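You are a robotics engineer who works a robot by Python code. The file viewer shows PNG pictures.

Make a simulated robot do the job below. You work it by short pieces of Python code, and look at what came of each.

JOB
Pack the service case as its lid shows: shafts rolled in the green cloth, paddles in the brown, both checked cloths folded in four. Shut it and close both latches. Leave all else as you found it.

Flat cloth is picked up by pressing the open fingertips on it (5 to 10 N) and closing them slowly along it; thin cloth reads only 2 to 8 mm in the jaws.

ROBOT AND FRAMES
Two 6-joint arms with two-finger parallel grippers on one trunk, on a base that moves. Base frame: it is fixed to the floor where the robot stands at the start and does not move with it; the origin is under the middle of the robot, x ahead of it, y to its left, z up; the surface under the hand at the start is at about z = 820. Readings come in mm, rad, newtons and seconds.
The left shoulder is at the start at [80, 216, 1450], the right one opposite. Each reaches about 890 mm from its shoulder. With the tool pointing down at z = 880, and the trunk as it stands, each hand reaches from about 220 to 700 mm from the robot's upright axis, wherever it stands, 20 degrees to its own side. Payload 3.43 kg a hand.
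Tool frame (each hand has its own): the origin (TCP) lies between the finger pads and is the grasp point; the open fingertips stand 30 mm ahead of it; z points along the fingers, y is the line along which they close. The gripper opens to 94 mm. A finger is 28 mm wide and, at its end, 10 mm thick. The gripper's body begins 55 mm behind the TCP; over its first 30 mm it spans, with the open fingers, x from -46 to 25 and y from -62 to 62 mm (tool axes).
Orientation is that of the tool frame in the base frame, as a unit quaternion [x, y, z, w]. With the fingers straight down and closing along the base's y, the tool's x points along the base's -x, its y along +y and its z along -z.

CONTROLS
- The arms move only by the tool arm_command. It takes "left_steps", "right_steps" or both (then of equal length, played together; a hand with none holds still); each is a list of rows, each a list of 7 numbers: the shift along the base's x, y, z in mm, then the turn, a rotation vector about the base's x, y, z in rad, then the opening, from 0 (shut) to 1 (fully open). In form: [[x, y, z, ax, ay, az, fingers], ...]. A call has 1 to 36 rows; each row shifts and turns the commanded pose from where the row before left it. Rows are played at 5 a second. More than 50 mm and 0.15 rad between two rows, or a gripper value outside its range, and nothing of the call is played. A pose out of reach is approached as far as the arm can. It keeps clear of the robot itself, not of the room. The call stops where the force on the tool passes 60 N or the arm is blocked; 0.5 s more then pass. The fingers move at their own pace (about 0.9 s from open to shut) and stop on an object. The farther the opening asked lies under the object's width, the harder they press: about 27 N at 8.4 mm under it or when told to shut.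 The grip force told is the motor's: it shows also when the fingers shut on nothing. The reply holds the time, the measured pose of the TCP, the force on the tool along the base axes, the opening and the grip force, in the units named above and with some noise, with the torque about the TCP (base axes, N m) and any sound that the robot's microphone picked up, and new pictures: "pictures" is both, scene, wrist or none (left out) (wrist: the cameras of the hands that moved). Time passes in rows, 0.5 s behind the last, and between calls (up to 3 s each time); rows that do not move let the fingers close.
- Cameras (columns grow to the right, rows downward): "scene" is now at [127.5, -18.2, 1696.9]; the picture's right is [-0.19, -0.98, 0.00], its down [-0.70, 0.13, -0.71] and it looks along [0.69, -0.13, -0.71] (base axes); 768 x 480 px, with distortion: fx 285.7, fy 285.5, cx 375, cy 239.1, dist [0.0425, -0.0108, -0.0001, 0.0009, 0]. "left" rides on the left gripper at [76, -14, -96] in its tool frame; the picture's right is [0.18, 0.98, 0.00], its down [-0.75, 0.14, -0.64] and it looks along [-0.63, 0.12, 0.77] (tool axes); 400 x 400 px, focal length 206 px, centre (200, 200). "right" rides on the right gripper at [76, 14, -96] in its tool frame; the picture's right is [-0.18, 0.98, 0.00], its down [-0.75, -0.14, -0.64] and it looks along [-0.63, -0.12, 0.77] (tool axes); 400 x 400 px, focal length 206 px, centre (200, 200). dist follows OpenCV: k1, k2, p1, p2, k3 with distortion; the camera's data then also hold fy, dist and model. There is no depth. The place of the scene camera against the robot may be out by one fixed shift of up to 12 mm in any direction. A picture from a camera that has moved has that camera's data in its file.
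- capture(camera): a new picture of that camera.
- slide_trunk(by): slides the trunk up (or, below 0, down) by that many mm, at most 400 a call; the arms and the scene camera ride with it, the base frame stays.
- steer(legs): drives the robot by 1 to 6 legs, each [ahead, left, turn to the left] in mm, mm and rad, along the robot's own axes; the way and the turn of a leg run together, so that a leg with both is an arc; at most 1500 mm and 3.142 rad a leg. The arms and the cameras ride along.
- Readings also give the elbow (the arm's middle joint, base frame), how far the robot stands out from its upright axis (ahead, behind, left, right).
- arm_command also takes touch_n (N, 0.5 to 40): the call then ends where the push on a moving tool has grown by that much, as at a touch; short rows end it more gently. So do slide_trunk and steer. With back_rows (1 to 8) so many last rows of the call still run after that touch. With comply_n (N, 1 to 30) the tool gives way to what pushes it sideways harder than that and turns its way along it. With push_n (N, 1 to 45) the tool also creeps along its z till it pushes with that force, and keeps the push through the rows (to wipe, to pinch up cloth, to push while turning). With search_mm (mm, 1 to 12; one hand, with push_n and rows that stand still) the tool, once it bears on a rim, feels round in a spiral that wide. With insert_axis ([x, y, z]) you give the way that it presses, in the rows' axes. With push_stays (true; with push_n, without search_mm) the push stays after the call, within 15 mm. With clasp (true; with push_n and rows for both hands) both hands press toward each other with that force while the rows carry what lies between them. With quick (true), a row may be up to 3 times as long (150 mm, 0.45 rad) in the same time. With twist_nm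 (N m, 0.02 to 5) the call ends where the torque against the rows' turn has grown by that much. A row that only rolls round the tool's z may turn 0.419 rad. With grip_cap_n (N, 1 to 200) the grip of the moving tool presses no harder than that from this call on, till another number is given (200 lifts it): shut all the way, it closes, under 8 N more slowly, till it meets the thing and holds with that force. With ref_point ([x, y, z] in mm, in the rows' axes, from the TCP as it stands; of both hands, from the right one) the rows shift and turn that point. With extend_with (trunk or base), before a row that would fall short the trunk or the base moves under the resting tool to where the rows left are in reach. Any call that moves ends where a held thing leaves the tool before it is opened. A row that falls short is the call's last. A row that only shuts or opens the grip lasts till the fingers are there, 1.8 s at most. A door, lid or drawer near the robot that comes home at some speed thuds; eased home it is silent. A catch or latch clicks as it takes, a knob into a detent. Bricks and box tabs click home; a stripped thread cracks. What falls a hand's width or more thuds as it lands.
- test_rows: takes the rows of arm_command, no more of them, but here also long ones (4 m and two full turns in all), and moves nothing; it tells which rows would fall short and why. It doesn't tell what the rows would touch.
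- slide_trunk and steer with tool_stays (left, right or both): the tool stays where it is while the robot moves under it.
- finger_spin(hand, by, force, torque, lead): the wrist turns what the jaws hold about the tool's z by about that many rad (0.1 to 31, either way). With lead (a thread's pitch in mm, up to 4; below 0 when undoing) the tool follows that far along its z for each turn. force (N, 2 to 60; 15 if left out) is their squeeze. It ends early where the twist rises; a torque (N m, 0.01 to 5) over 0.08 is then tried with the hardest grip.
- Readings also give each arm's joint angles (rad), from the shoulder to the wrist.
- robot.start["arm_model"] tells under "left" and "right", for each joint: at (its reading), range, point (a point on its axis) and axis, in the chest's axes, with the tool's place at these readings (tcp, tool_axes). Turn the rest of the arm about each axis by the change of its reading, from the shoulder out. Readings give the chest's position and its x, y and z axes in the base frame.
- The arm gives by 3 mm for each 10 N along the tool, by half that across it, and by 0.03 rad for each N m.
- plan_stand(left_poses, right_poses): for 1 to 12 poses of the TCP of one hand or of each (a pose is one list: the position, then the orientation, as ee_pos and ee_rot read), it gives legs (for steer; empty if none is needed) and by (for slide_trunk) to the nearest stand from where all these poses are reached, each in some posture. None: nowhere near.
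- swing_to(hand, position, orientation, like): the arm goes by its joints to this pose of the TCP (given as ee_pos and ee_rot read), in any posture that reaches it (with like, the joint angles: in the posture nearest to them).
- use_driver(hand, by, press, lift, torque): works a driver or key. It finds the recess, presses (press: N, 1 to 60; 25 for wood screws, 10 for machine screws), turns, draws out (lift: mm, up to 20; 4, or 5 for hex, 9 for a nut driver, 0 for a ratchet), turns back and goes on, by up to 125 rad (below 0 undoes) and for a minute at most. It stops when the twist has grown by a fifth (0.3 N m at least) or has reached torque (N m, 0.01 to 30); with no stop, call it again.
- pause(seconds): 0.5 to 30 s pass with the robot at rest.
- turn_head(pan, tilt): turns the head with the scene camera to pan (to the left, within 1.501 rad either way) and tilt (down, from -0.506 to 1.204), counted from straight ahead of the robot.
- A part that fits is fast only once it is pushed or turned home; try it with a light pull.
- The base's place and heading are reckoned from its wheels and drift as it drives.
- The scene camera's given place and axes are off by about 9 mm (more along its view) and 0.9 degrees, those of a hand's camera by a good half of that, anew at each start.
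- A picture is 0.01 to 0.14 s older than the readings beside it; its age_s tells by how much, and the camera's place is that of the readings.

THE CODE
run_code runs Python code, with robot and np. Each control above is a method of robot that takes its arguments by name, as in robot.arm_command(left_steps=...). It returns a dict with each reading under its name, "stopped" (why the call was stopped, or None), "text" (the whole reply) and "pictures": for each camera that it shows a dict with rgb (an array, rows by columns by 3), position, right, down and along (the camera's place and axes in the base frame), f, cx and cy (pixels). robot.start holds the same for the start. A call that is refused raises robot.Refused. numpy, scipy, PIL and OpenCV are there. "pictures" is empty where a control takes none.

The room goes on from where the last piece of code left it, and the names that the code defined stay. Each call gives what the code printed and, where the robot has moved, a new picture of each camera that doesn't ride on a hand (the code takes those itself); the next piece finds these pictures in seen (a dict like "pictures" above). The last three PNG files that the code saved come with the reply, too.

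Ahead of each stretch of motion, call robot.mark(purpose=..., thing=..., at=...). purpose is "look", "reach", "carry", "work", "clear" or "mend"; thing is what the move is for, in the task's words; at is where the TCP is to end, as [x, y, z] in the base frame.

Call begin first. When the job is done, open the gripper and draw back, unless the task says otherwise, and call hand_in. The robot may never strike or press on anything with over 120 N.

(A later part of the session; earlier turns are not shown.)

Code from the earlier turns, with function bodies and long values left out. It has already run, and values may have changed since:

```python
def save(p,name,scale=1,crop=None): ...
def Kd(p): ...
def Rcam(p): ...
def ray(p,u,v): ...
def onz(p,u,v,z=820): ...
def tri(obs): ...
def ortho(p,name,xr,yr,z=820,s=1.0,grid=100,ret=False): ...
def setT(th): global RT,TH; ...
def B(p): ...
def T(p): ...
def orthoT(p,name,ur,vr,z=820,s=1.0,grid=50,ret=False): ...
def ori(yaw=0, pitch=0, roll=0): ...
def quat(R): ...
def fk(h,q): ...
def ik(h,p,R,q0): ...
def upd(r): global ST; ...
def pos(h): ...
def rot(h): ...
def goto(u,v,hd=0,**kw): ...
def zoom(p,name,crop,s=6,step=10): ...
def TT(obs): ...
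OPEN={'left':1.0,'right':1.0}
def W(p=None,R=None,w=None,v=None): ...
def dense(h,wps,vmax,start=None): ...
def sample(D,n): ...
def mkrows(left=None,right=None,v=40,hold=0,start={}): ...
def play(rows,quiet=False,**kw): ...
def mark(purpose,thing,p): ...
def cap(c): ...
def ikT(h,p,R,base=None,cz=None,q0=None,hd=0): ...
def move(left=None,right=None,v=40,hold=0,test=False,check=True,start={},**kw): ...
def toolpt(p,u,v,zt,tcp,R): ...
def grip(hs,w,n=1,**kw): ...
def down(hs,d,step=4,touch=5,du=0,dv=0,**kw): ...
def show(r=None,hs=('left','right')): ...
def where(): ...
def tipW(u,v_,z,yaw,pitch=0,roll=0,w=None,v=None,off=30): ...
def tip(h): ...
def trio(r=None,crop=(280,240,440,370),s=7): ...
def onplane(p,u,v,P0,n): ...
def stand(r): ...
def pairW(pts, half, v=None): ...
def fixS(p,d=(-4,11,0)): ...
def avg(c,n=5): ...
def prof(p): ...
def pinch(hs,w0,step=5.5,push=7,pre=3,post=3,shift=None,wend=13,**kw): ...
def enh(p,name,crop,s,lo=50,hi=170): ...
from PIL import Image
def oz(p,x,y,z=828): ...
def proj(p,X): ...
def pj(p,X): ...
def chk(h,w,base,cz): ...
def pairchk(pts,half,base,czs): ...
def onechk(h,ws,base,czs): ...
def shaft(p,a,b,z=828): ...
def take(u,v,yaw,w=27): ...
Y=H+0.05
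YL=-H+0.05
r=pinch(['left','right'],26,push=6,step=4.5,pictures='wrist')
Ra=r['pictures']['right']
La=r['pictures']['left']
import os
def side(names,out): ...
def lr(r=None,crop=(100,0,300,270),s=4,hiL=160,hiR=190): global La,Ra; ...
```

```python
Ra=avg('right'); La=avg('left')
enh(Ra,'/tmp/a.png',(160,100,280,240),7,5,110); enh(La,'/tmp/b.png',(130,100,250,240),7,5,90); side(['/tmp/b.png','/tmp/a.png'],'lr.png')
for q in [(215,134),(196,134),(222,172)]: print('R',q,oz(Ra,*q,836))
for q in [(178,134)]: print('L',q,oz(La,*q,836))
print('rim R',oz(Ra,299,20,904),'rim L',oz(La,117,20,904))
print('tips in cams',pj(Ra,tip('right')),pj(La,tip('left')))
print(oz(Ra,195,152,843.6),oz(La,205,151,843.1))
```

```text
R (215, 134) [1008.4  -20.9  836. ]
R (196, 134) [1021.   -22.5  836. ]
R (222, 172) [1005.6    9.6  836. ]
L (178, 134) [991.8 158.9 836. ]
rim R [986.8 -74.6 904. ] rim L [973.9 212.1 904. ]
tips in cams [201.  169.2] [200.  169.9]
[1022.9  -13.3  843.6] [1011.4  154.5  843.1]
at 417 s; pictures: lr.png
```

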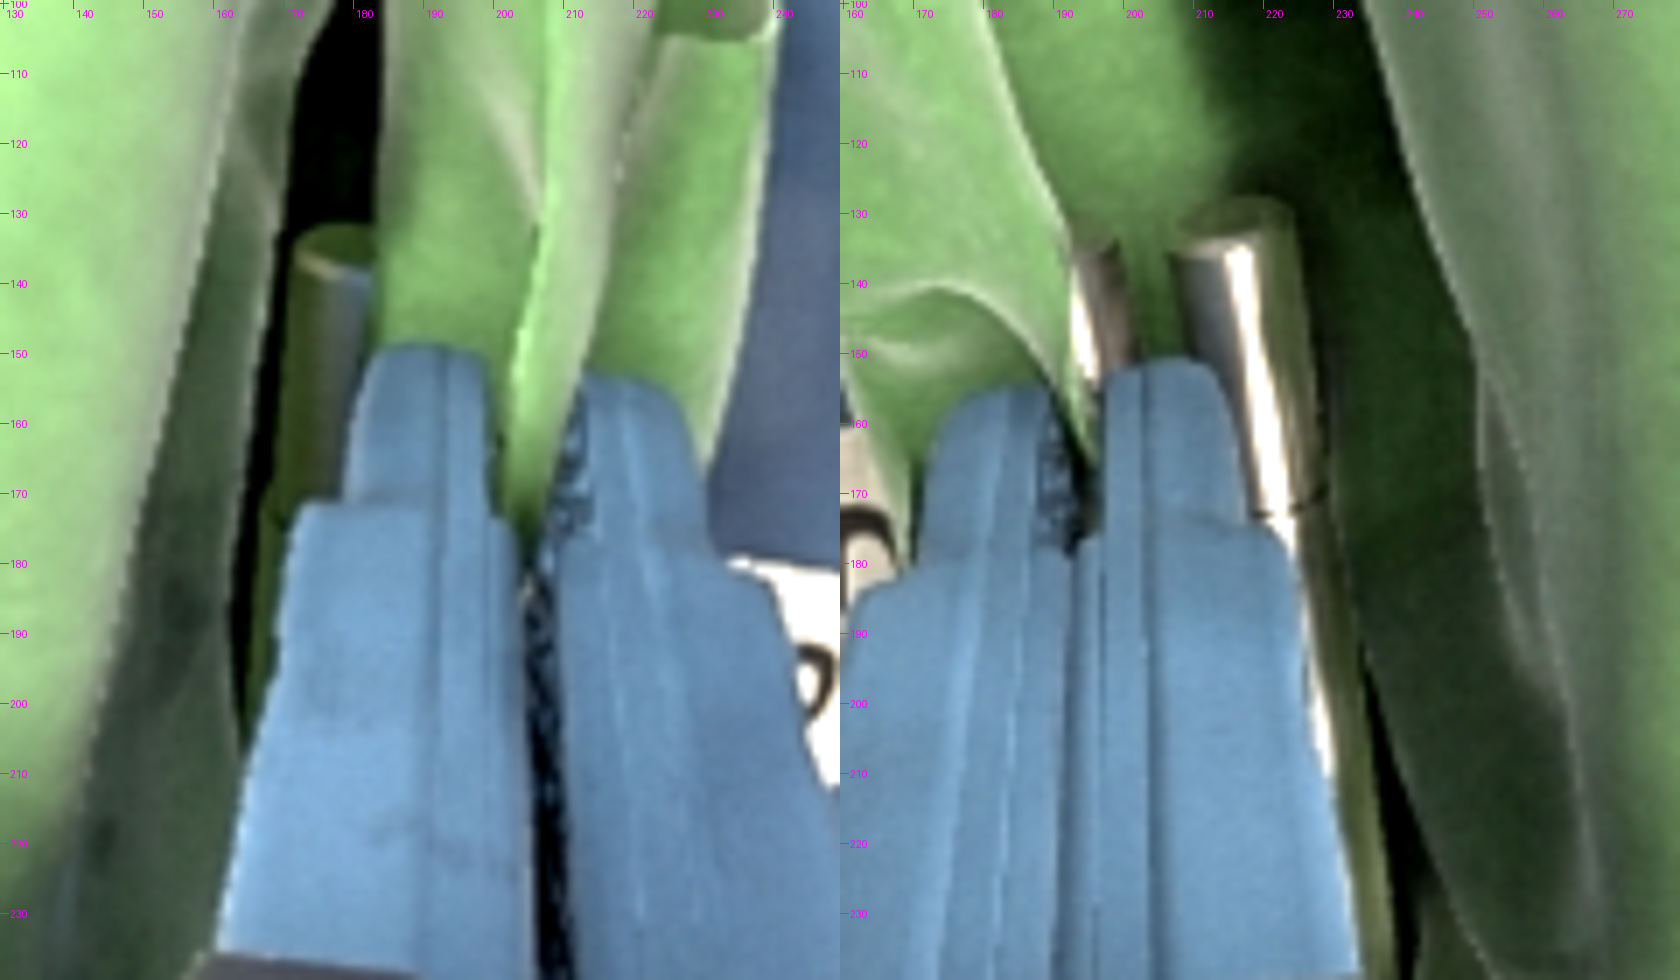

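```python
r=grip(['left','right'],15,2,quiet=True)
mark('work','shaft roll',(1030,181,858))
r=move(left=[tipW(1011,142,868,YL,0,0,15,12),tipW(1003,179,866,YL,-0.04,0,0,14),tipW(999,181,845,YL,-0.04,0,0,10),tipW(999,181,833,YL,-0.04,0,0,7)],
       right=[tipW(1018,-2,866,Y,0,0,15,12),tipW(1014,-44,864,Y,-0.04,0,0,14),tipW(1012,-46,845,Y,-0.04,0,0,10),tipW(1012,-46,833,Y,-0.04,0,0,7)],hold=1,pictures='wrist')
lr(r)
```

```text
left uvz [998.2 181.3 860.6] z [-0.04  0.   -1.  ] y [ 1.    0.05 -0.04] F [-1.3 -0.   5.6] w 0.0 g 21.6 q [-0.15  0.44  0.    1.31  0.   -1.79 -1.37]
right uvz [1011.3  -47.4  860.7] z [-0.04  0.   -1.  ] y [-1.   -0.04  0.04] F [0.3 0.3 1.8] w 0.0 g 21.0 q [-0.24  0.52  0.    1.19  0.01 -1.74 -1.38]
at 422 s; pictures: scene, lr.png
```

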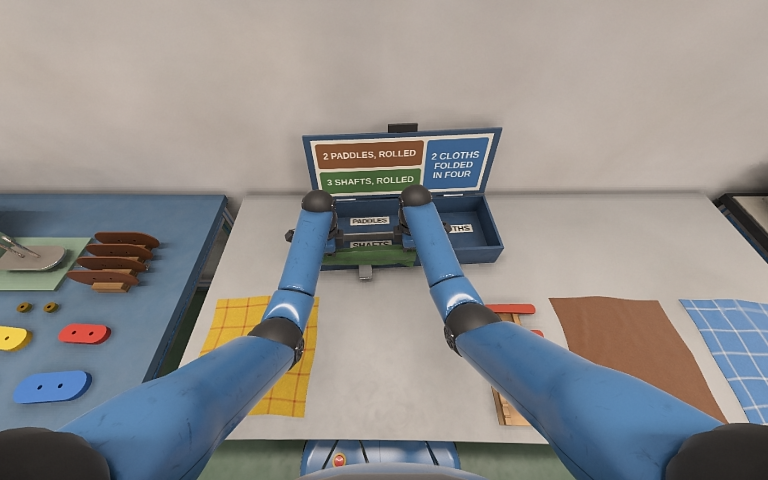

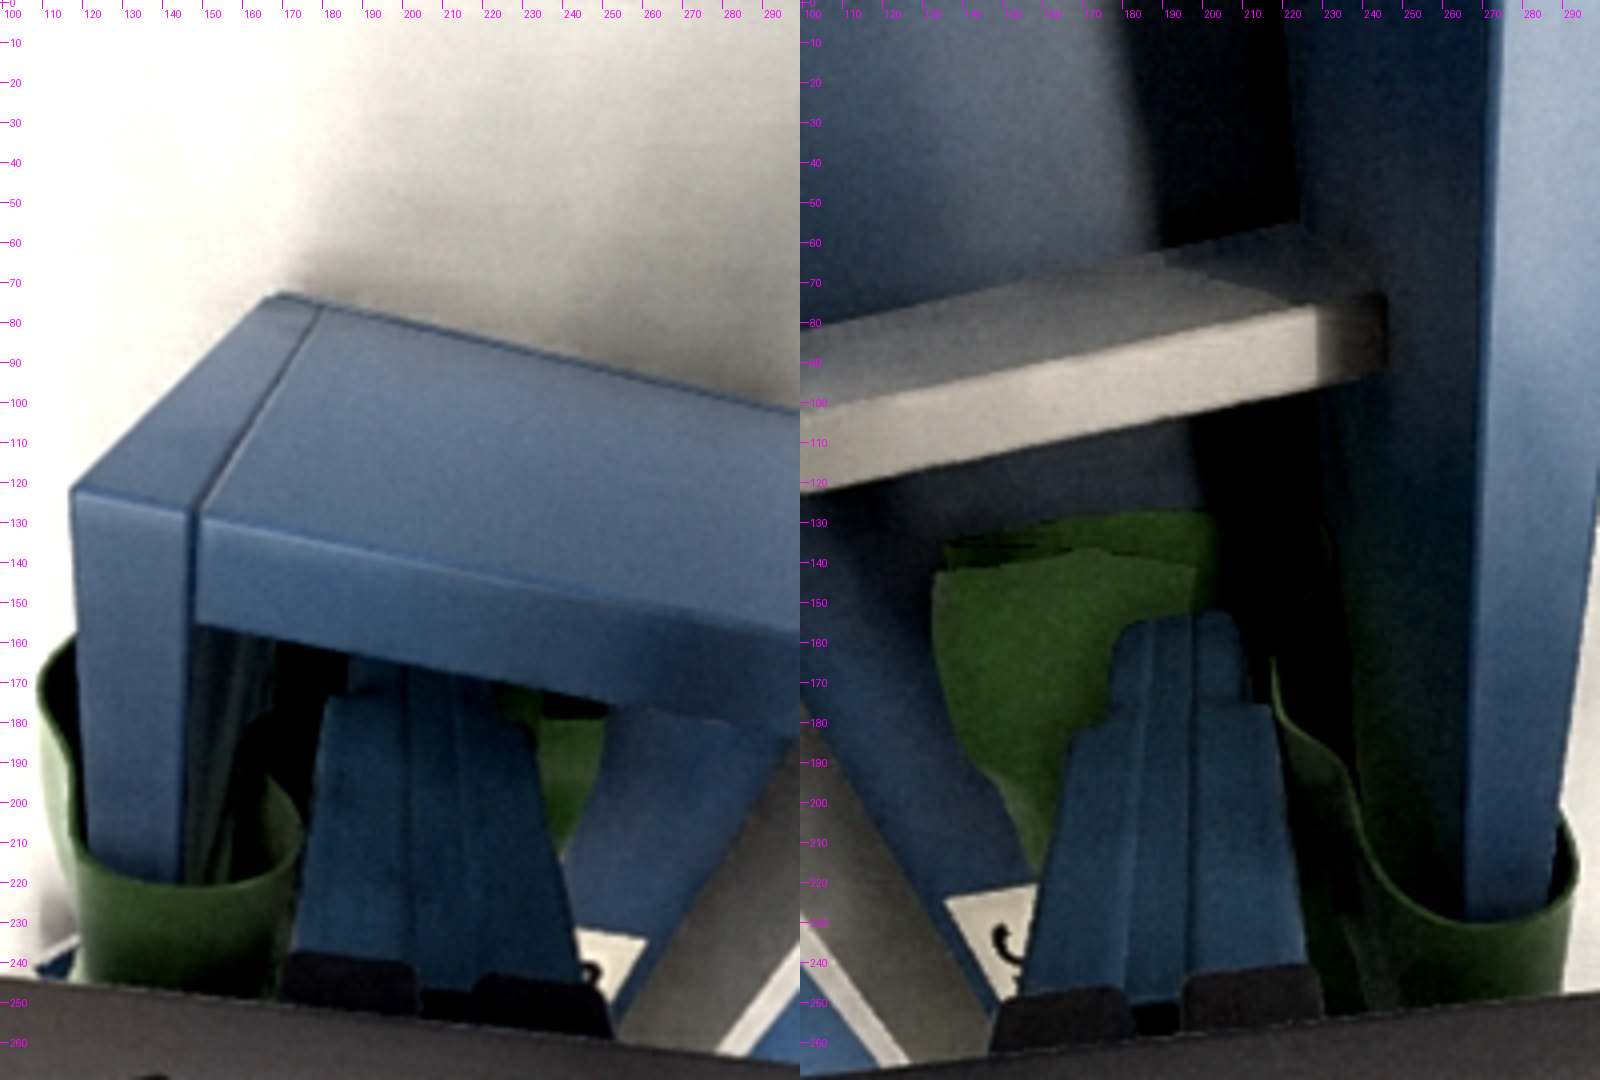

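```python
def drag(d,push,n=8,pre=3,hs=('left','right'),post=1,**kw):
    rows={}
    for h in hs:
        dd=d[h] if isinstance(d,dict) else d
        s=list(map(float,B([dd*np.cos(.05)/n,dd*np.sin(.05)/n,0])))
        rows[h+'_steps']=[[0,0,0,0,0,0,OPEN[h]]]*pre+[s+[0,0,0,OPEN[h]]]*n+[[0,0,0,0,0,0,OPEN[h]]]*post
    return play(rows,push_n=push,**kw)
r=drag({'left':35,'right':32},10,pictures='both')
lr(r); Sa=r['pictures']['scene']; enh(Sa,'s.png',(305,205,425,285),11,10,170)
```

```text
left uvz [1030.5  182.5  860.4] z [-0.04 -0.   -1.  ] y [ 1.    0.05 -0.04] F [-4.3 -1.1 11.3] w 0.0 g 20.9 q [-0.14  0.56  0.    1.12  0.01 -1.72 -1.38]
right uvz [1041.2  -44.3  860.3] z [-0.04  0.01 -1.  ] y [-1.   -0.05  0.04] F [-4.9 -2.  11.6] w 0.0 g 21.4 q [-0.23  0.64  0.    0.98  0.01 -1.66 -1.39]
at 425 s; pictures: scene, lr.png, s.png
```

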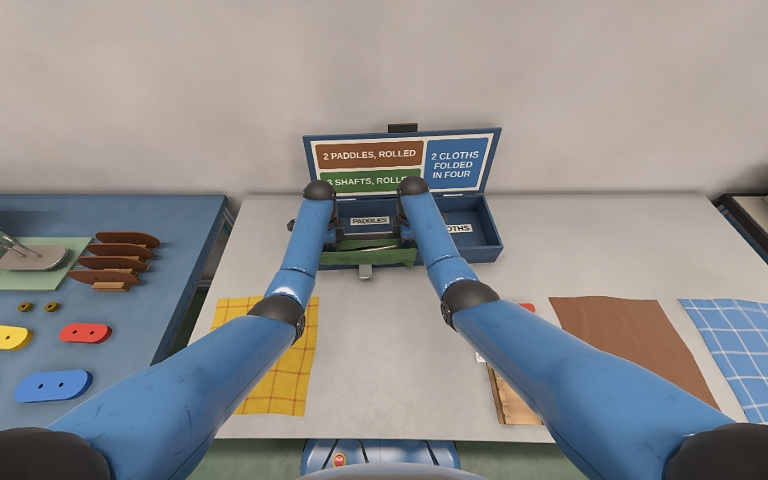

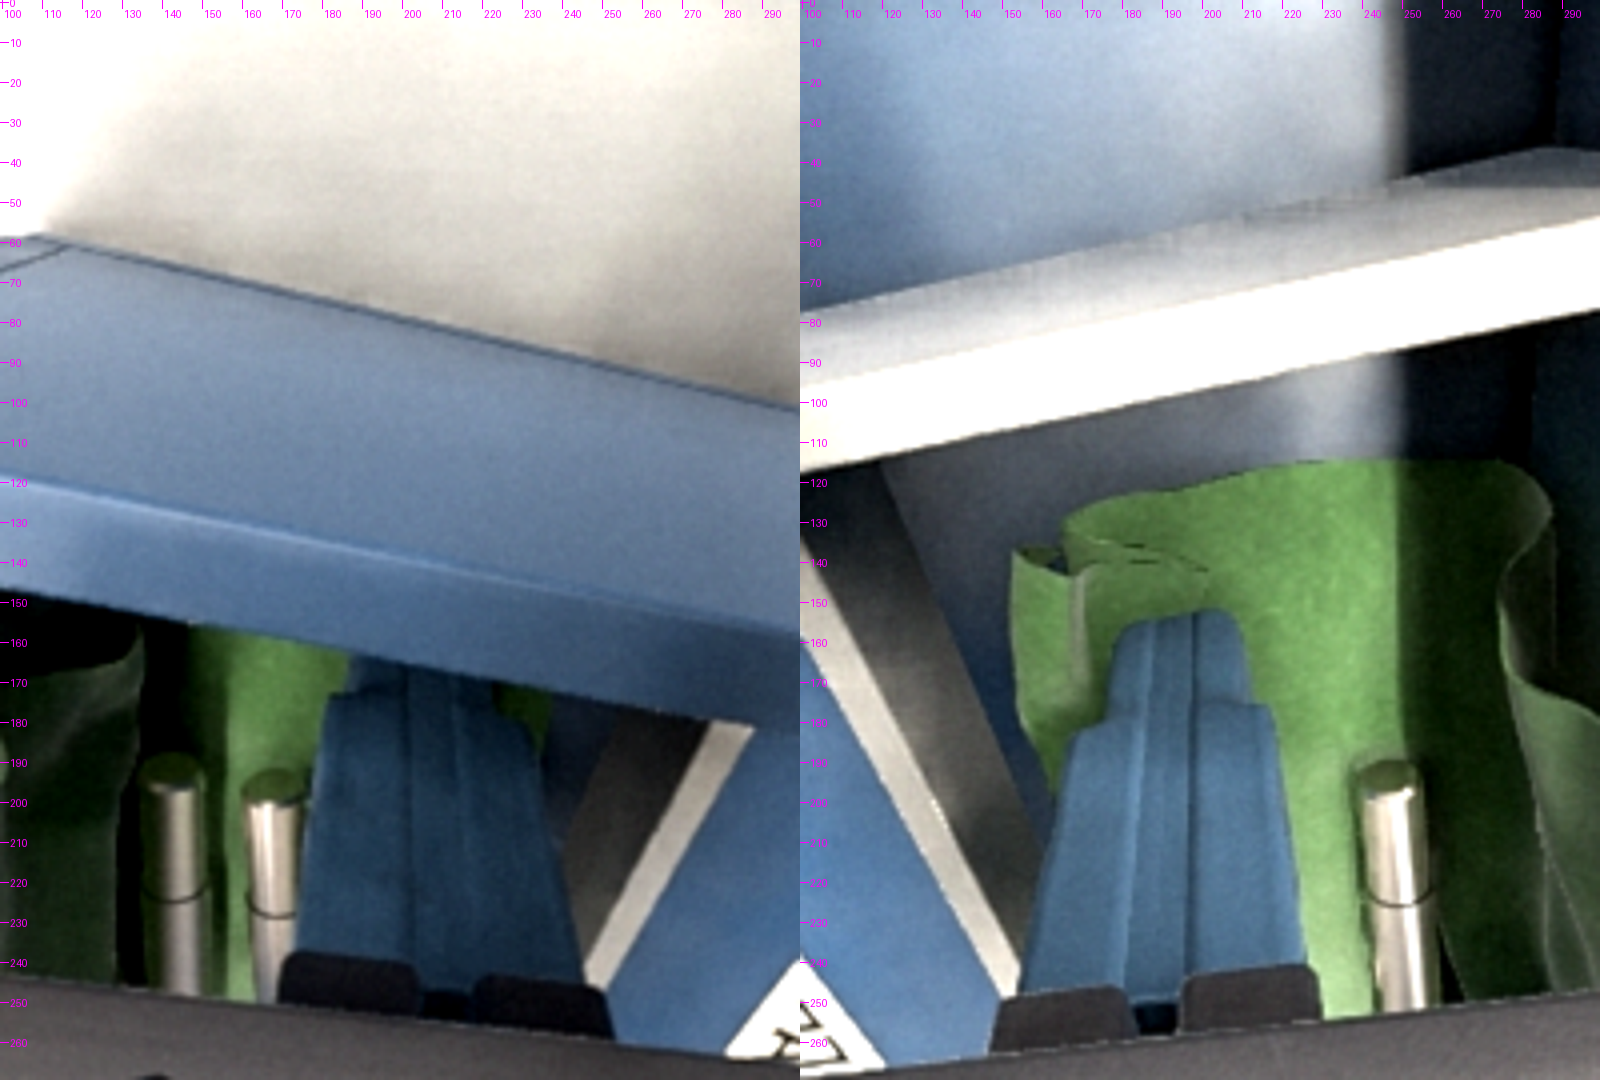

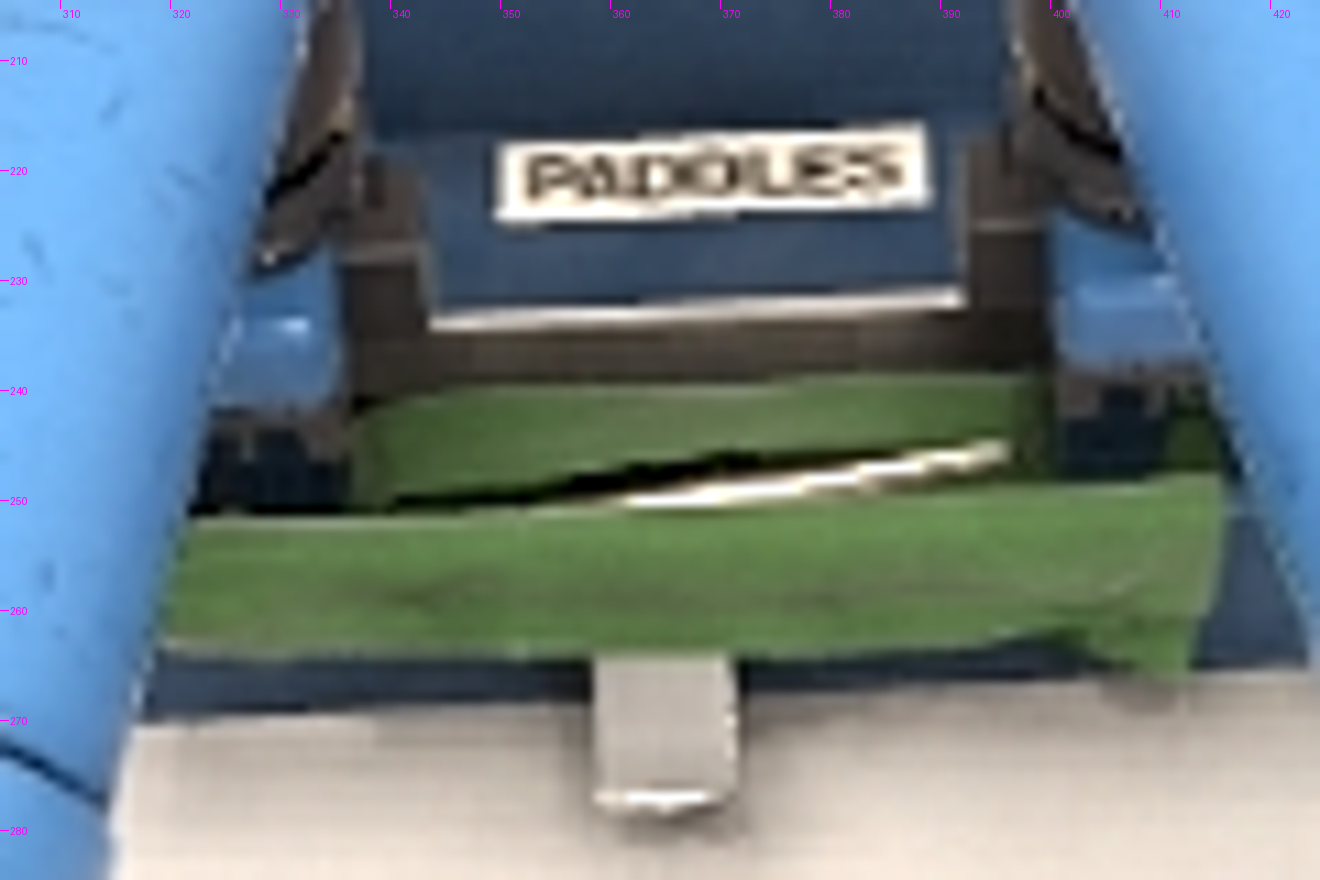

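```python
mark('mend','shaft',(1020,150,925))
r=move(left=[tipW(1030,180,860,YL,-0.02,0,0,14),tipW(1022,150,895,YL,0.0,0,0,20)],
       right=[tipW(1041,-43,860,Y,-0.02,0,0,14),tipW(1030,-15,895,Y,0.0,0,0,20)],hold=1,pictures='both')
La=avg('left');Ra=avg('right')
lr({'pictures':{'left':La,'right':Ra}},crop=(90,0,320,270),s=3); Sa=avg('scene'); enh(Sa,'s.png',(305,205,425,285),11,10,170)
orthoT(La,'/tmp/a.png',(940,1100),(20,240),z=836,s=3.6,grid=20)
orthoT(Ra,'/tmp/b.png',(940,1100),(-100,120),z=836,s=3.6,grid=20); side(['/tmp/a.png','/tmp/b.png'],'o.png')
```

```text
left uvz [1023.9  150.8  919.5] z [-0.01  0.   -1.  ] y [ 1.    0.05 -0.01] F [ 0.7 -2.8  0.3] w 0.0 g 21.5 q [-0.2   0.55  0.    1.33 -0.   -1.89 -1.31]
right uvz [1032.6  -15.8  919.4] z [-0.01 -0.   -1.  ] y [-1.   -0.05  0.01] F [-1.5 -1.  -0.7] w 0.0 g 21.1 q [-0.29  0.61  0.    1.22 -0.   -1.84 -1.33]
at 426 s; pictures: scene, lr.png, s.png, o.png
```

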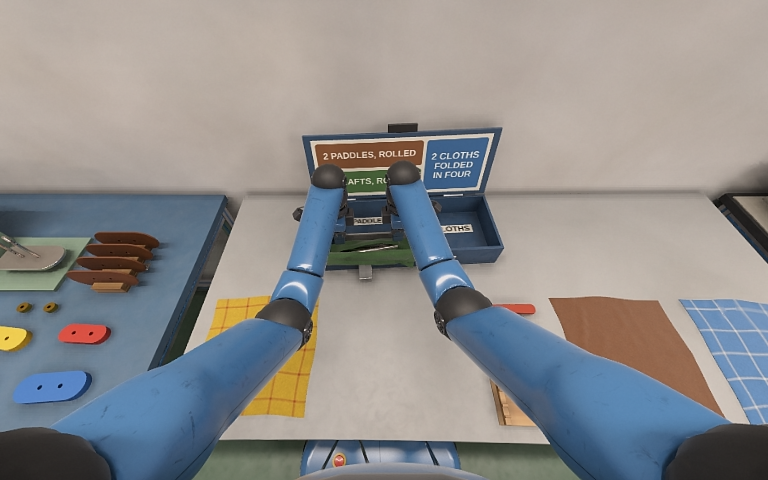

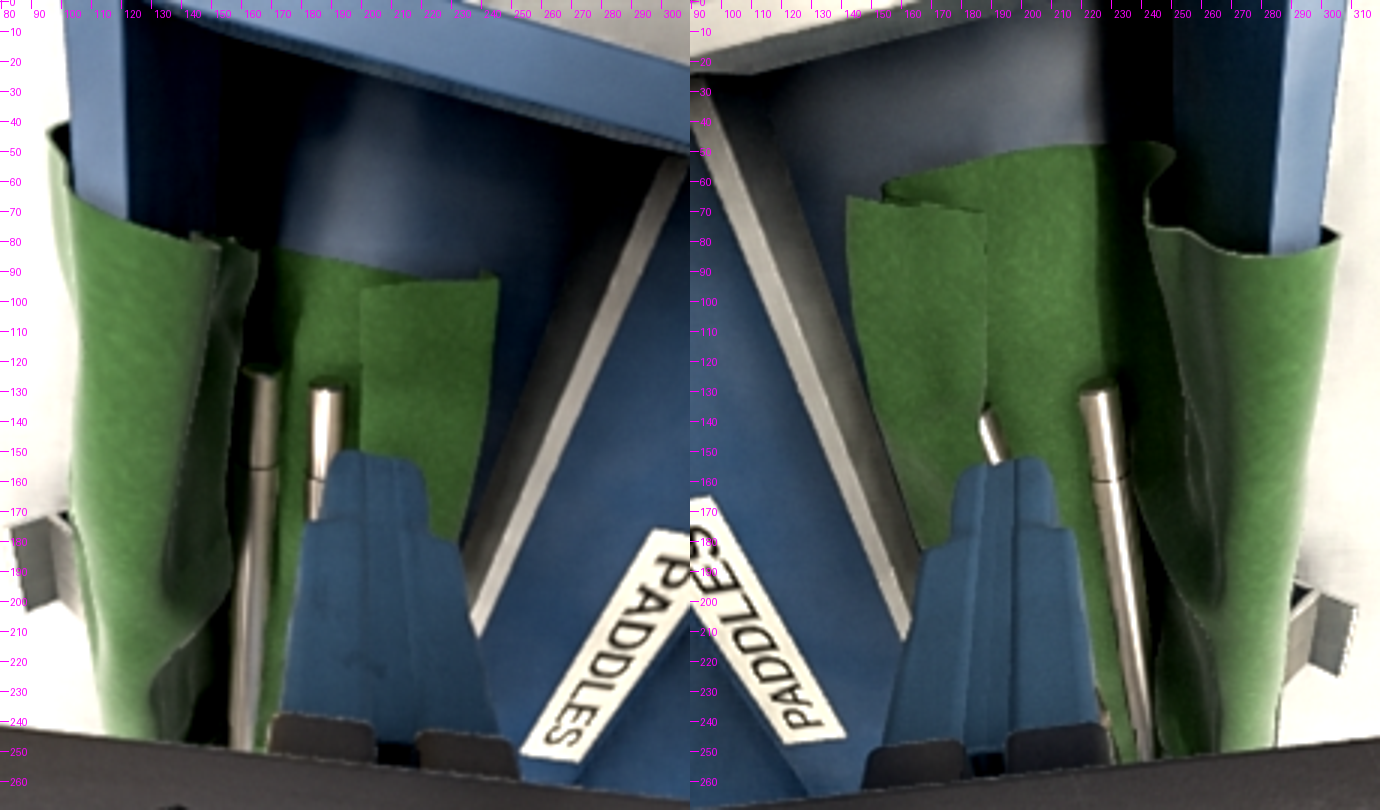

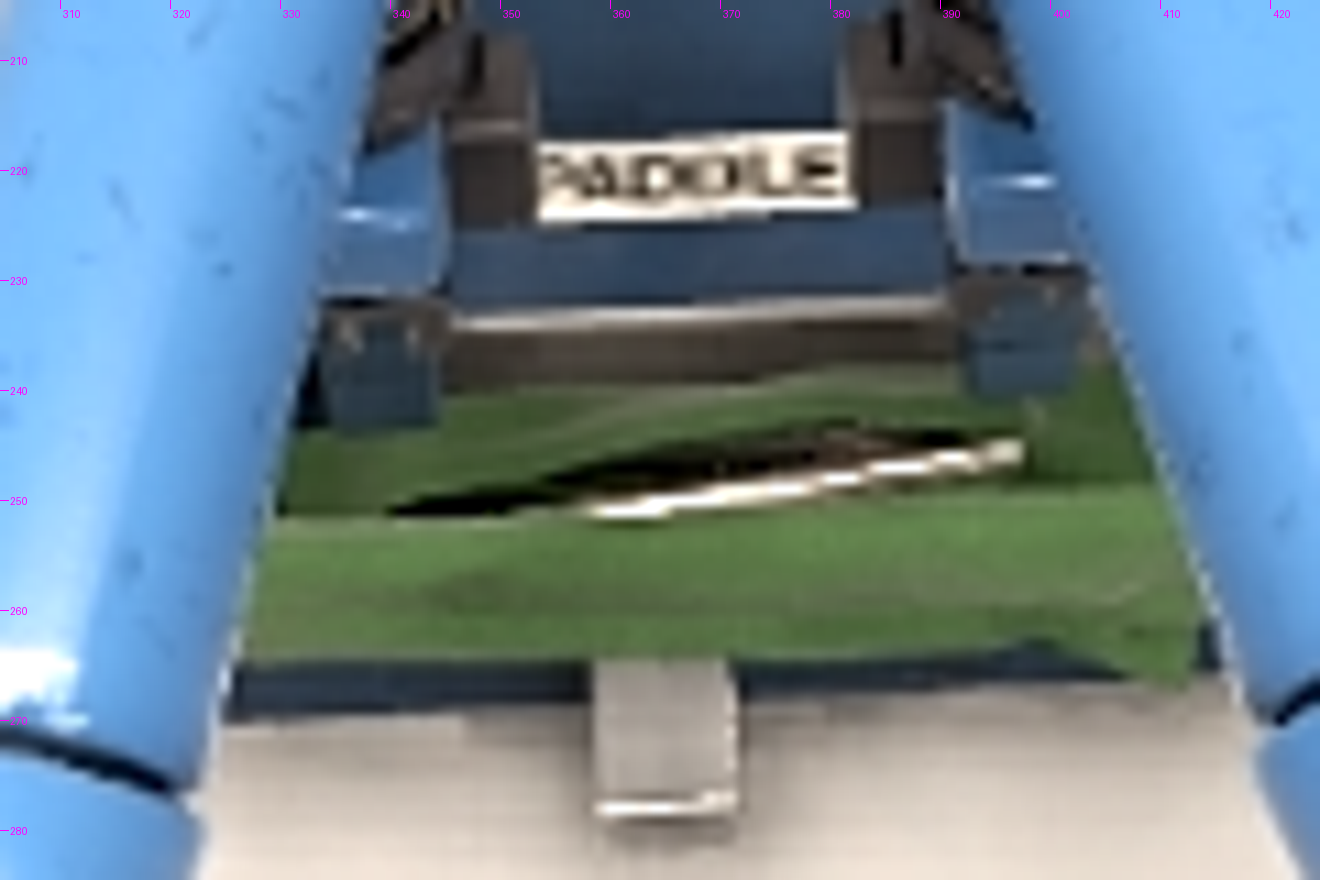

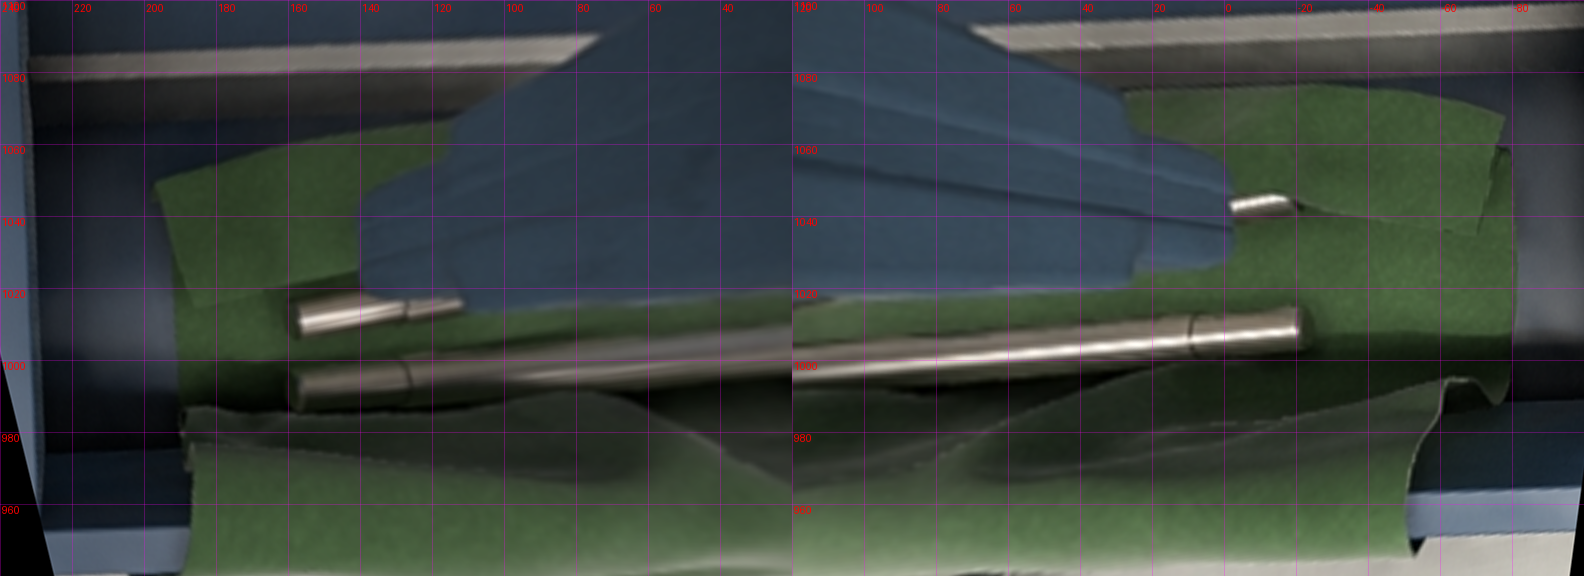

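```python
r=move(left=[tipW(1002,141,872,YL,-0.05,0,0,16),tipW(993,140,852,YL,-0.06,0,0,10),tipW(993,140,846,YL,-0.06,0,0,6)],
       right=[tipW(1010,-2,872,Y,-0.05,0,0,16),tipW(1001,0,852,Y,-0.06,0,0,10),tipW(1001,0,846,Y,-0.06,0,0,6)],hold=1)
r=drag({'left':25,'right':27},4,n=3,pre=3,post=0,pictures='wrist')
lr(r)
```

```text
left uvz [995.4 139.9 875.3] z [-0.05  0.   -1.  ] y [ 1.    0.06 -0.05] F [-0.8 -3.8  0.6] w 0.0 g 20.8 q [-0.23  0.47  0.    1.31  0.01 -1.84 -1.28]
right uvz [1003.3   -0.   875.2] z [-0.05 -0.01 -1.  ] y [-1.   -0.05  0.05] F [ 0.9 -0.8  0.6] w 0.0 g 21.6 q [-0.33  0.55  0.    1.19  0.01 -1.78 -1.29]
left uvz [1020.3  142.1  872.4] z [-0.06  0.   -1.  ] y [ 1.    0.05 -0.06] F [-1.1 -3.6  4.9] w 0.0 g 20.9 q [-0.22  0.55  0.    1.17  0.01 -1.78 -1.3 ]
right uvz [1029.6    2.1  871.7] z [-0.05 -0.   -1.  ] y [-1.   -0.05  0.05] F [-0.4  0.7  4.4] w 0.0 g 21.0 q [-0.32  0.64  0.    1.02  0.01 -1.7  -1.3 ]
at 430 s; pictures: scene, lr.png
```

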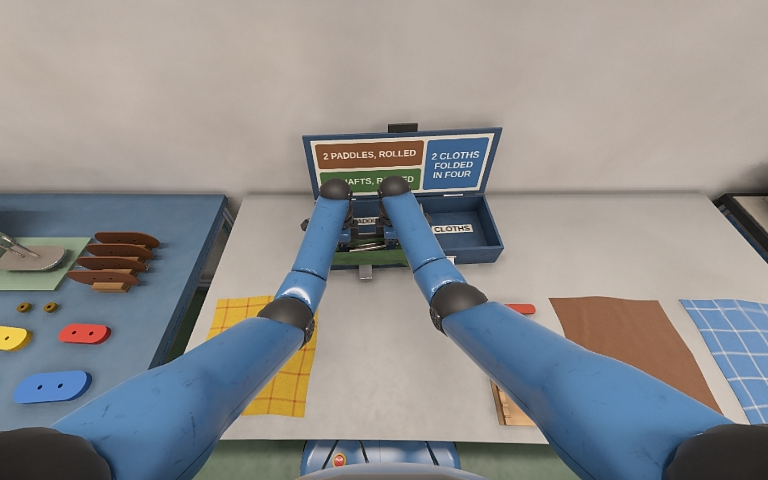

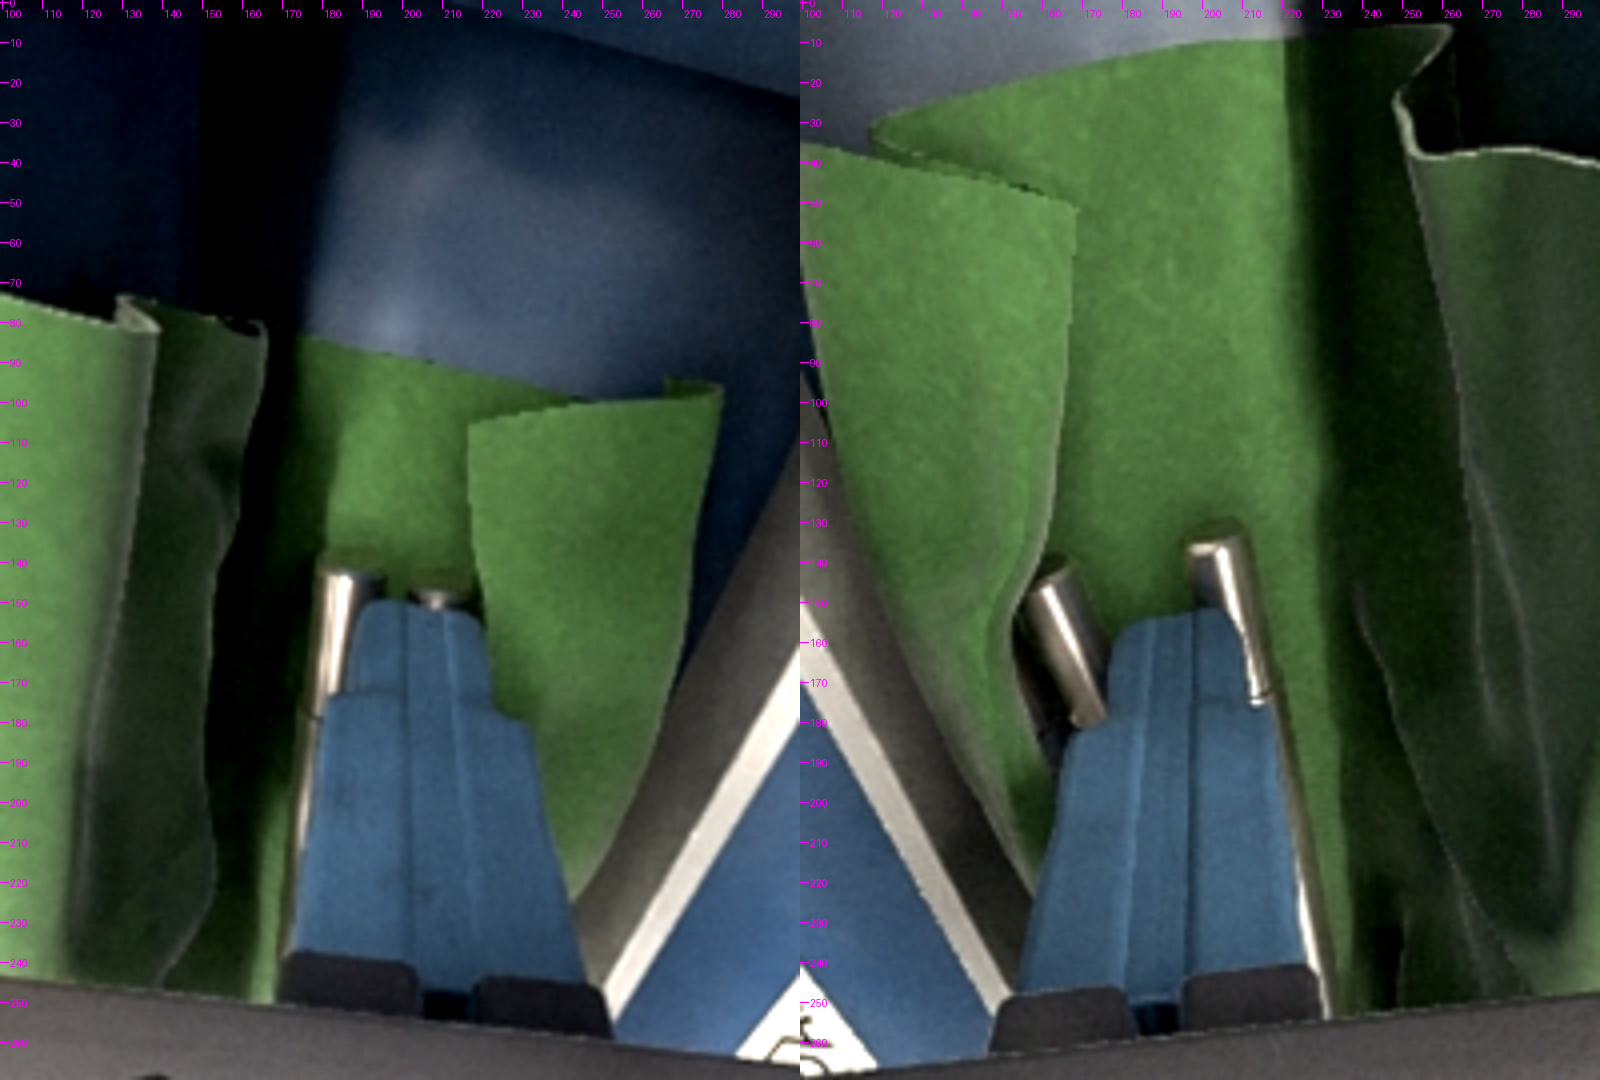

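```python
r=move(left=[tipW(1018,141,853,YL,-0.07,0,0,8),tipW(990,140,853,YL,-0.09,0,0,14),tipW(988.5,140,845,YL,-0.09,0,0,5),tipW(988.5,140,834,YL,-0.09,0,0,4)],
       right=[tipW(1027,2,853,Y,-0.06,0,0,8),tipW(999,0,853,Y,-0.06,0,0,14),tipW(998,0,834,Y,-0.06,0,0,7),tipW(1004,0,834,Y,-0.06,0,0,3)],touch_n=7)
if not r['stopped']:
    r=move(left=[tipW(1009,141,834,YL,-0.05,0,0,4)],right=[tipW(1016,1,834,Y,-0.05,0,0,3)],touch_n=6,hold=1,pictures='both')
lr(r); Sa=cap('scene'); enh(Sa,'s.png',(305,205,425,285),11,10,170)
```

```text
left uvz [992.1 139.1 860.9] z [-0.09  0.   -1.  ] y [ 1.    0.04 -0.09] F [2.4 2.  1.9] w 0.0 g 21.2 q [-0.23  0.48  0.    1.26  0.02 -1.82 -1.29]
right uvz [ 1.0068e+03 -9.0000e-01  8.6170e+02] z [-0.06 -0.   -1.  ] y [-1.   -0.05  0.06] F [ 0.6 -1.1  0.1] w 0.0 g 21.7 q [-0.32  0.56  0.    1.12  0.02 -1.74 -1.3 ]
left uvz [1009.5  141.1  863.8] z [-0.06 -0.   -1.  ] y [ 1.    0.05 -0.06] F [ 0.4  1.7 -0.5] w 0.0 g 21.1 q [-0.22  0.51  0.    1.21  0.01 -1.78 -1.3 ]
right uvz [1.0166e+03 9.0000e-01 8.6480e+02] z [-0.05  0.   -1.  ] y [-1.   -0.04  0.05] F [-0.4 -0.3 -1.5] w 0.0 g 21.4 q [-0.32  0.59  0.    1.08  0.02 -1.72 -1.29]
at 436 s; pictures: scene, lr.png, s.png
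```

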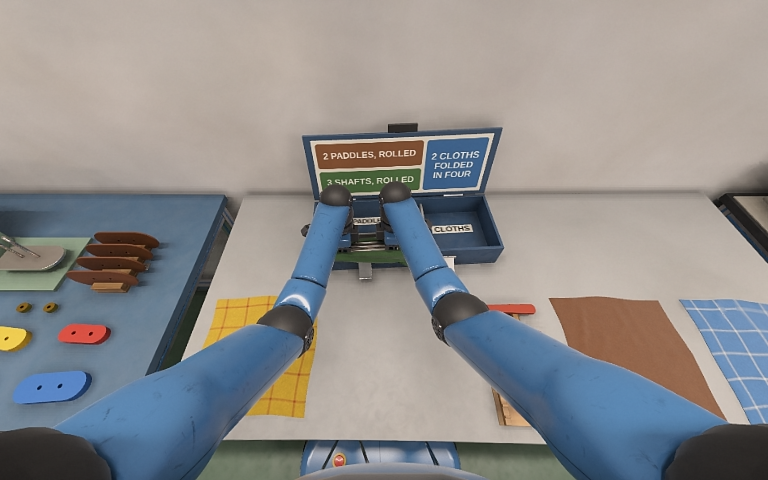

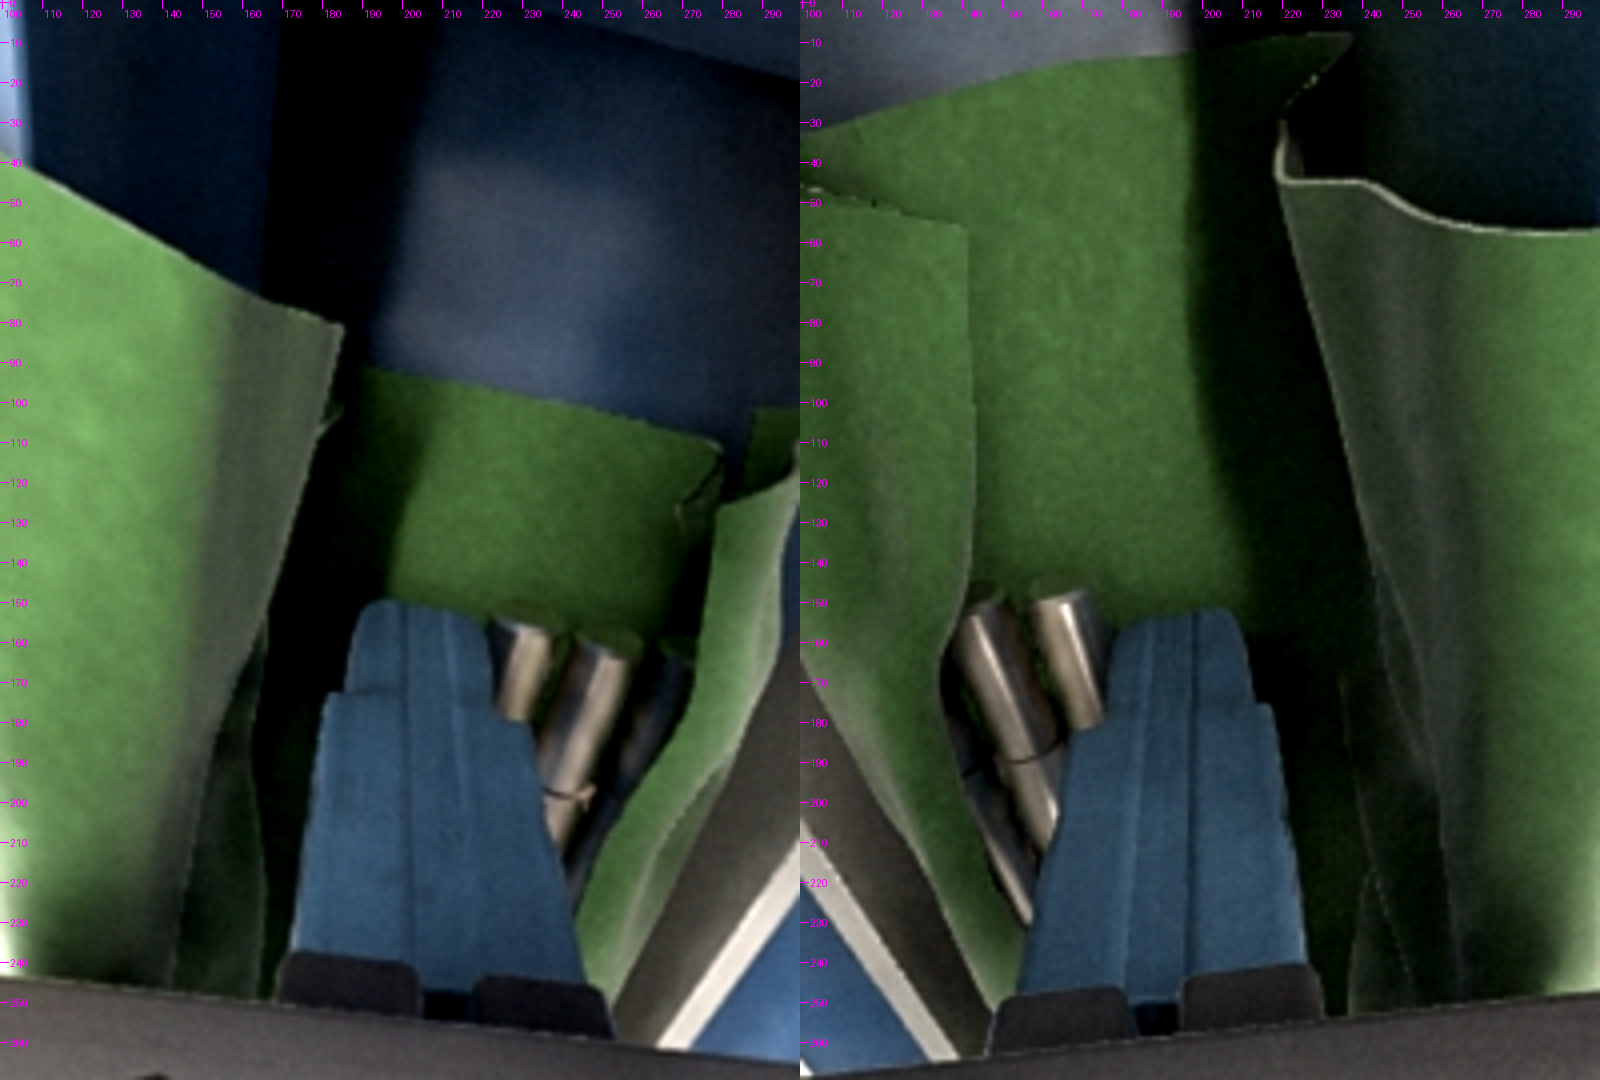

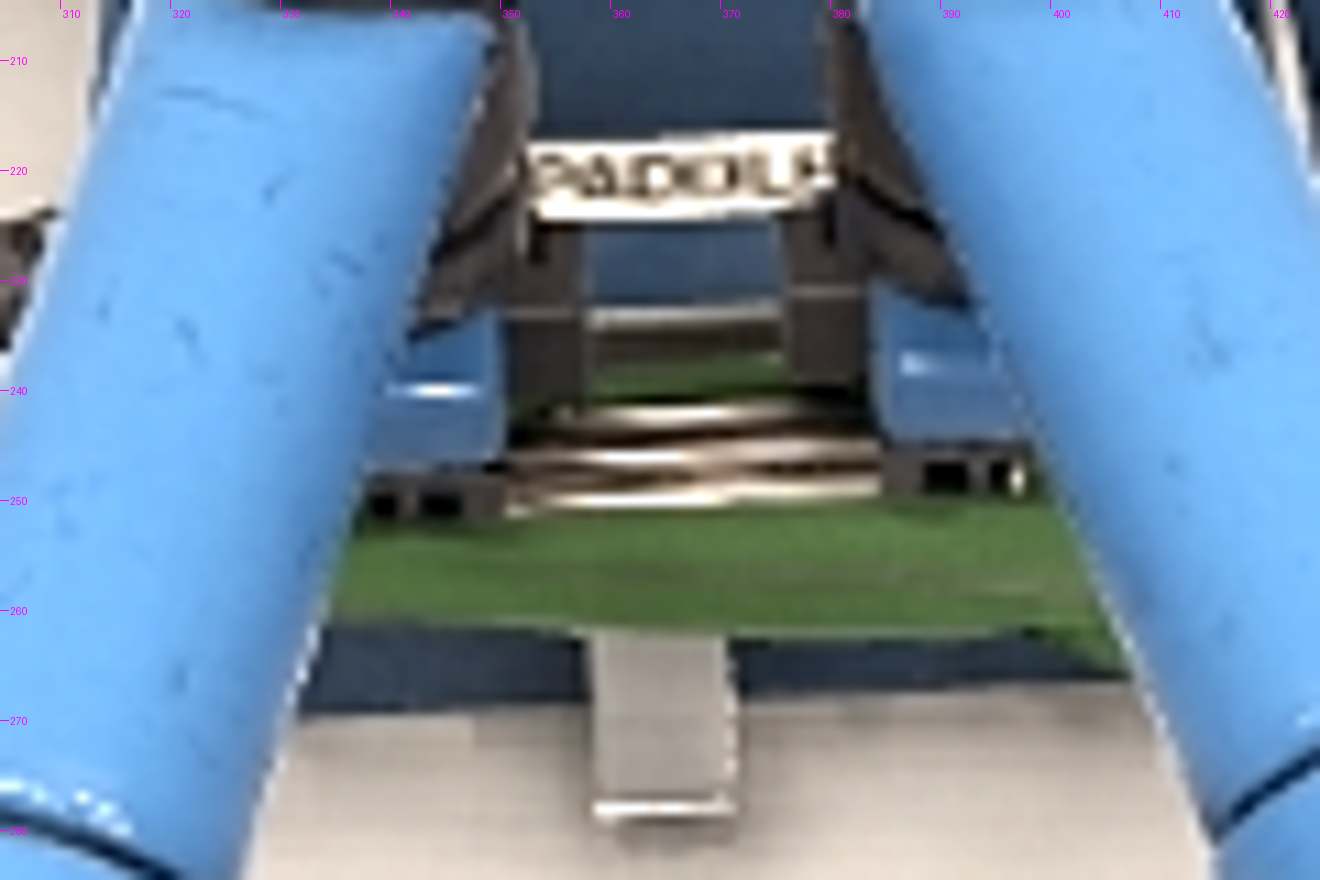

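```python
mark('reach','green cloth',(1055,145,900))
r=move(left=[tipW(1008,141,858,YL,-0.04,0,0,12),tipW(1045,150,882,YL,0.0,0,26,18)],
       right=[tipW(1015,1,858,Y,-0.04,0,0,12),tipW(1053,-10,882,Y,0.0,0,26,18)],hold=2)
La=avg('left');Ra=avg('right')
lr({'pictures':{'left':La,'right':Ra}},crop=(120,10,270,270),s=5,hiL=140,hiR=170); Sa=avg('scene'); enh(Sa,'s.png',(305,205,425,285),11,10,170)
```

```text
left uvz [1045.3  150.   912.6] z [-0. -0. -1.] y [ 1.    0.05 -0.  ] F [ 1.5 -0.9 -1.4] w 25.9 g 0.0 q [-0.19  0.6   0.    1.22  0.   -1.82 -1.32]
right uvz [1053.2   -9.8  911.9] z [-0.  0. -1.] y [-1.   -0.05  0.  ] F [-0.7  0.4 -0.3] w 25.9 g 0.0 q [-0.29  0.68  0.    1.08  0.   -1.76 -1.34]
at 441 s; pictures: scene, lr.png, s.png
```

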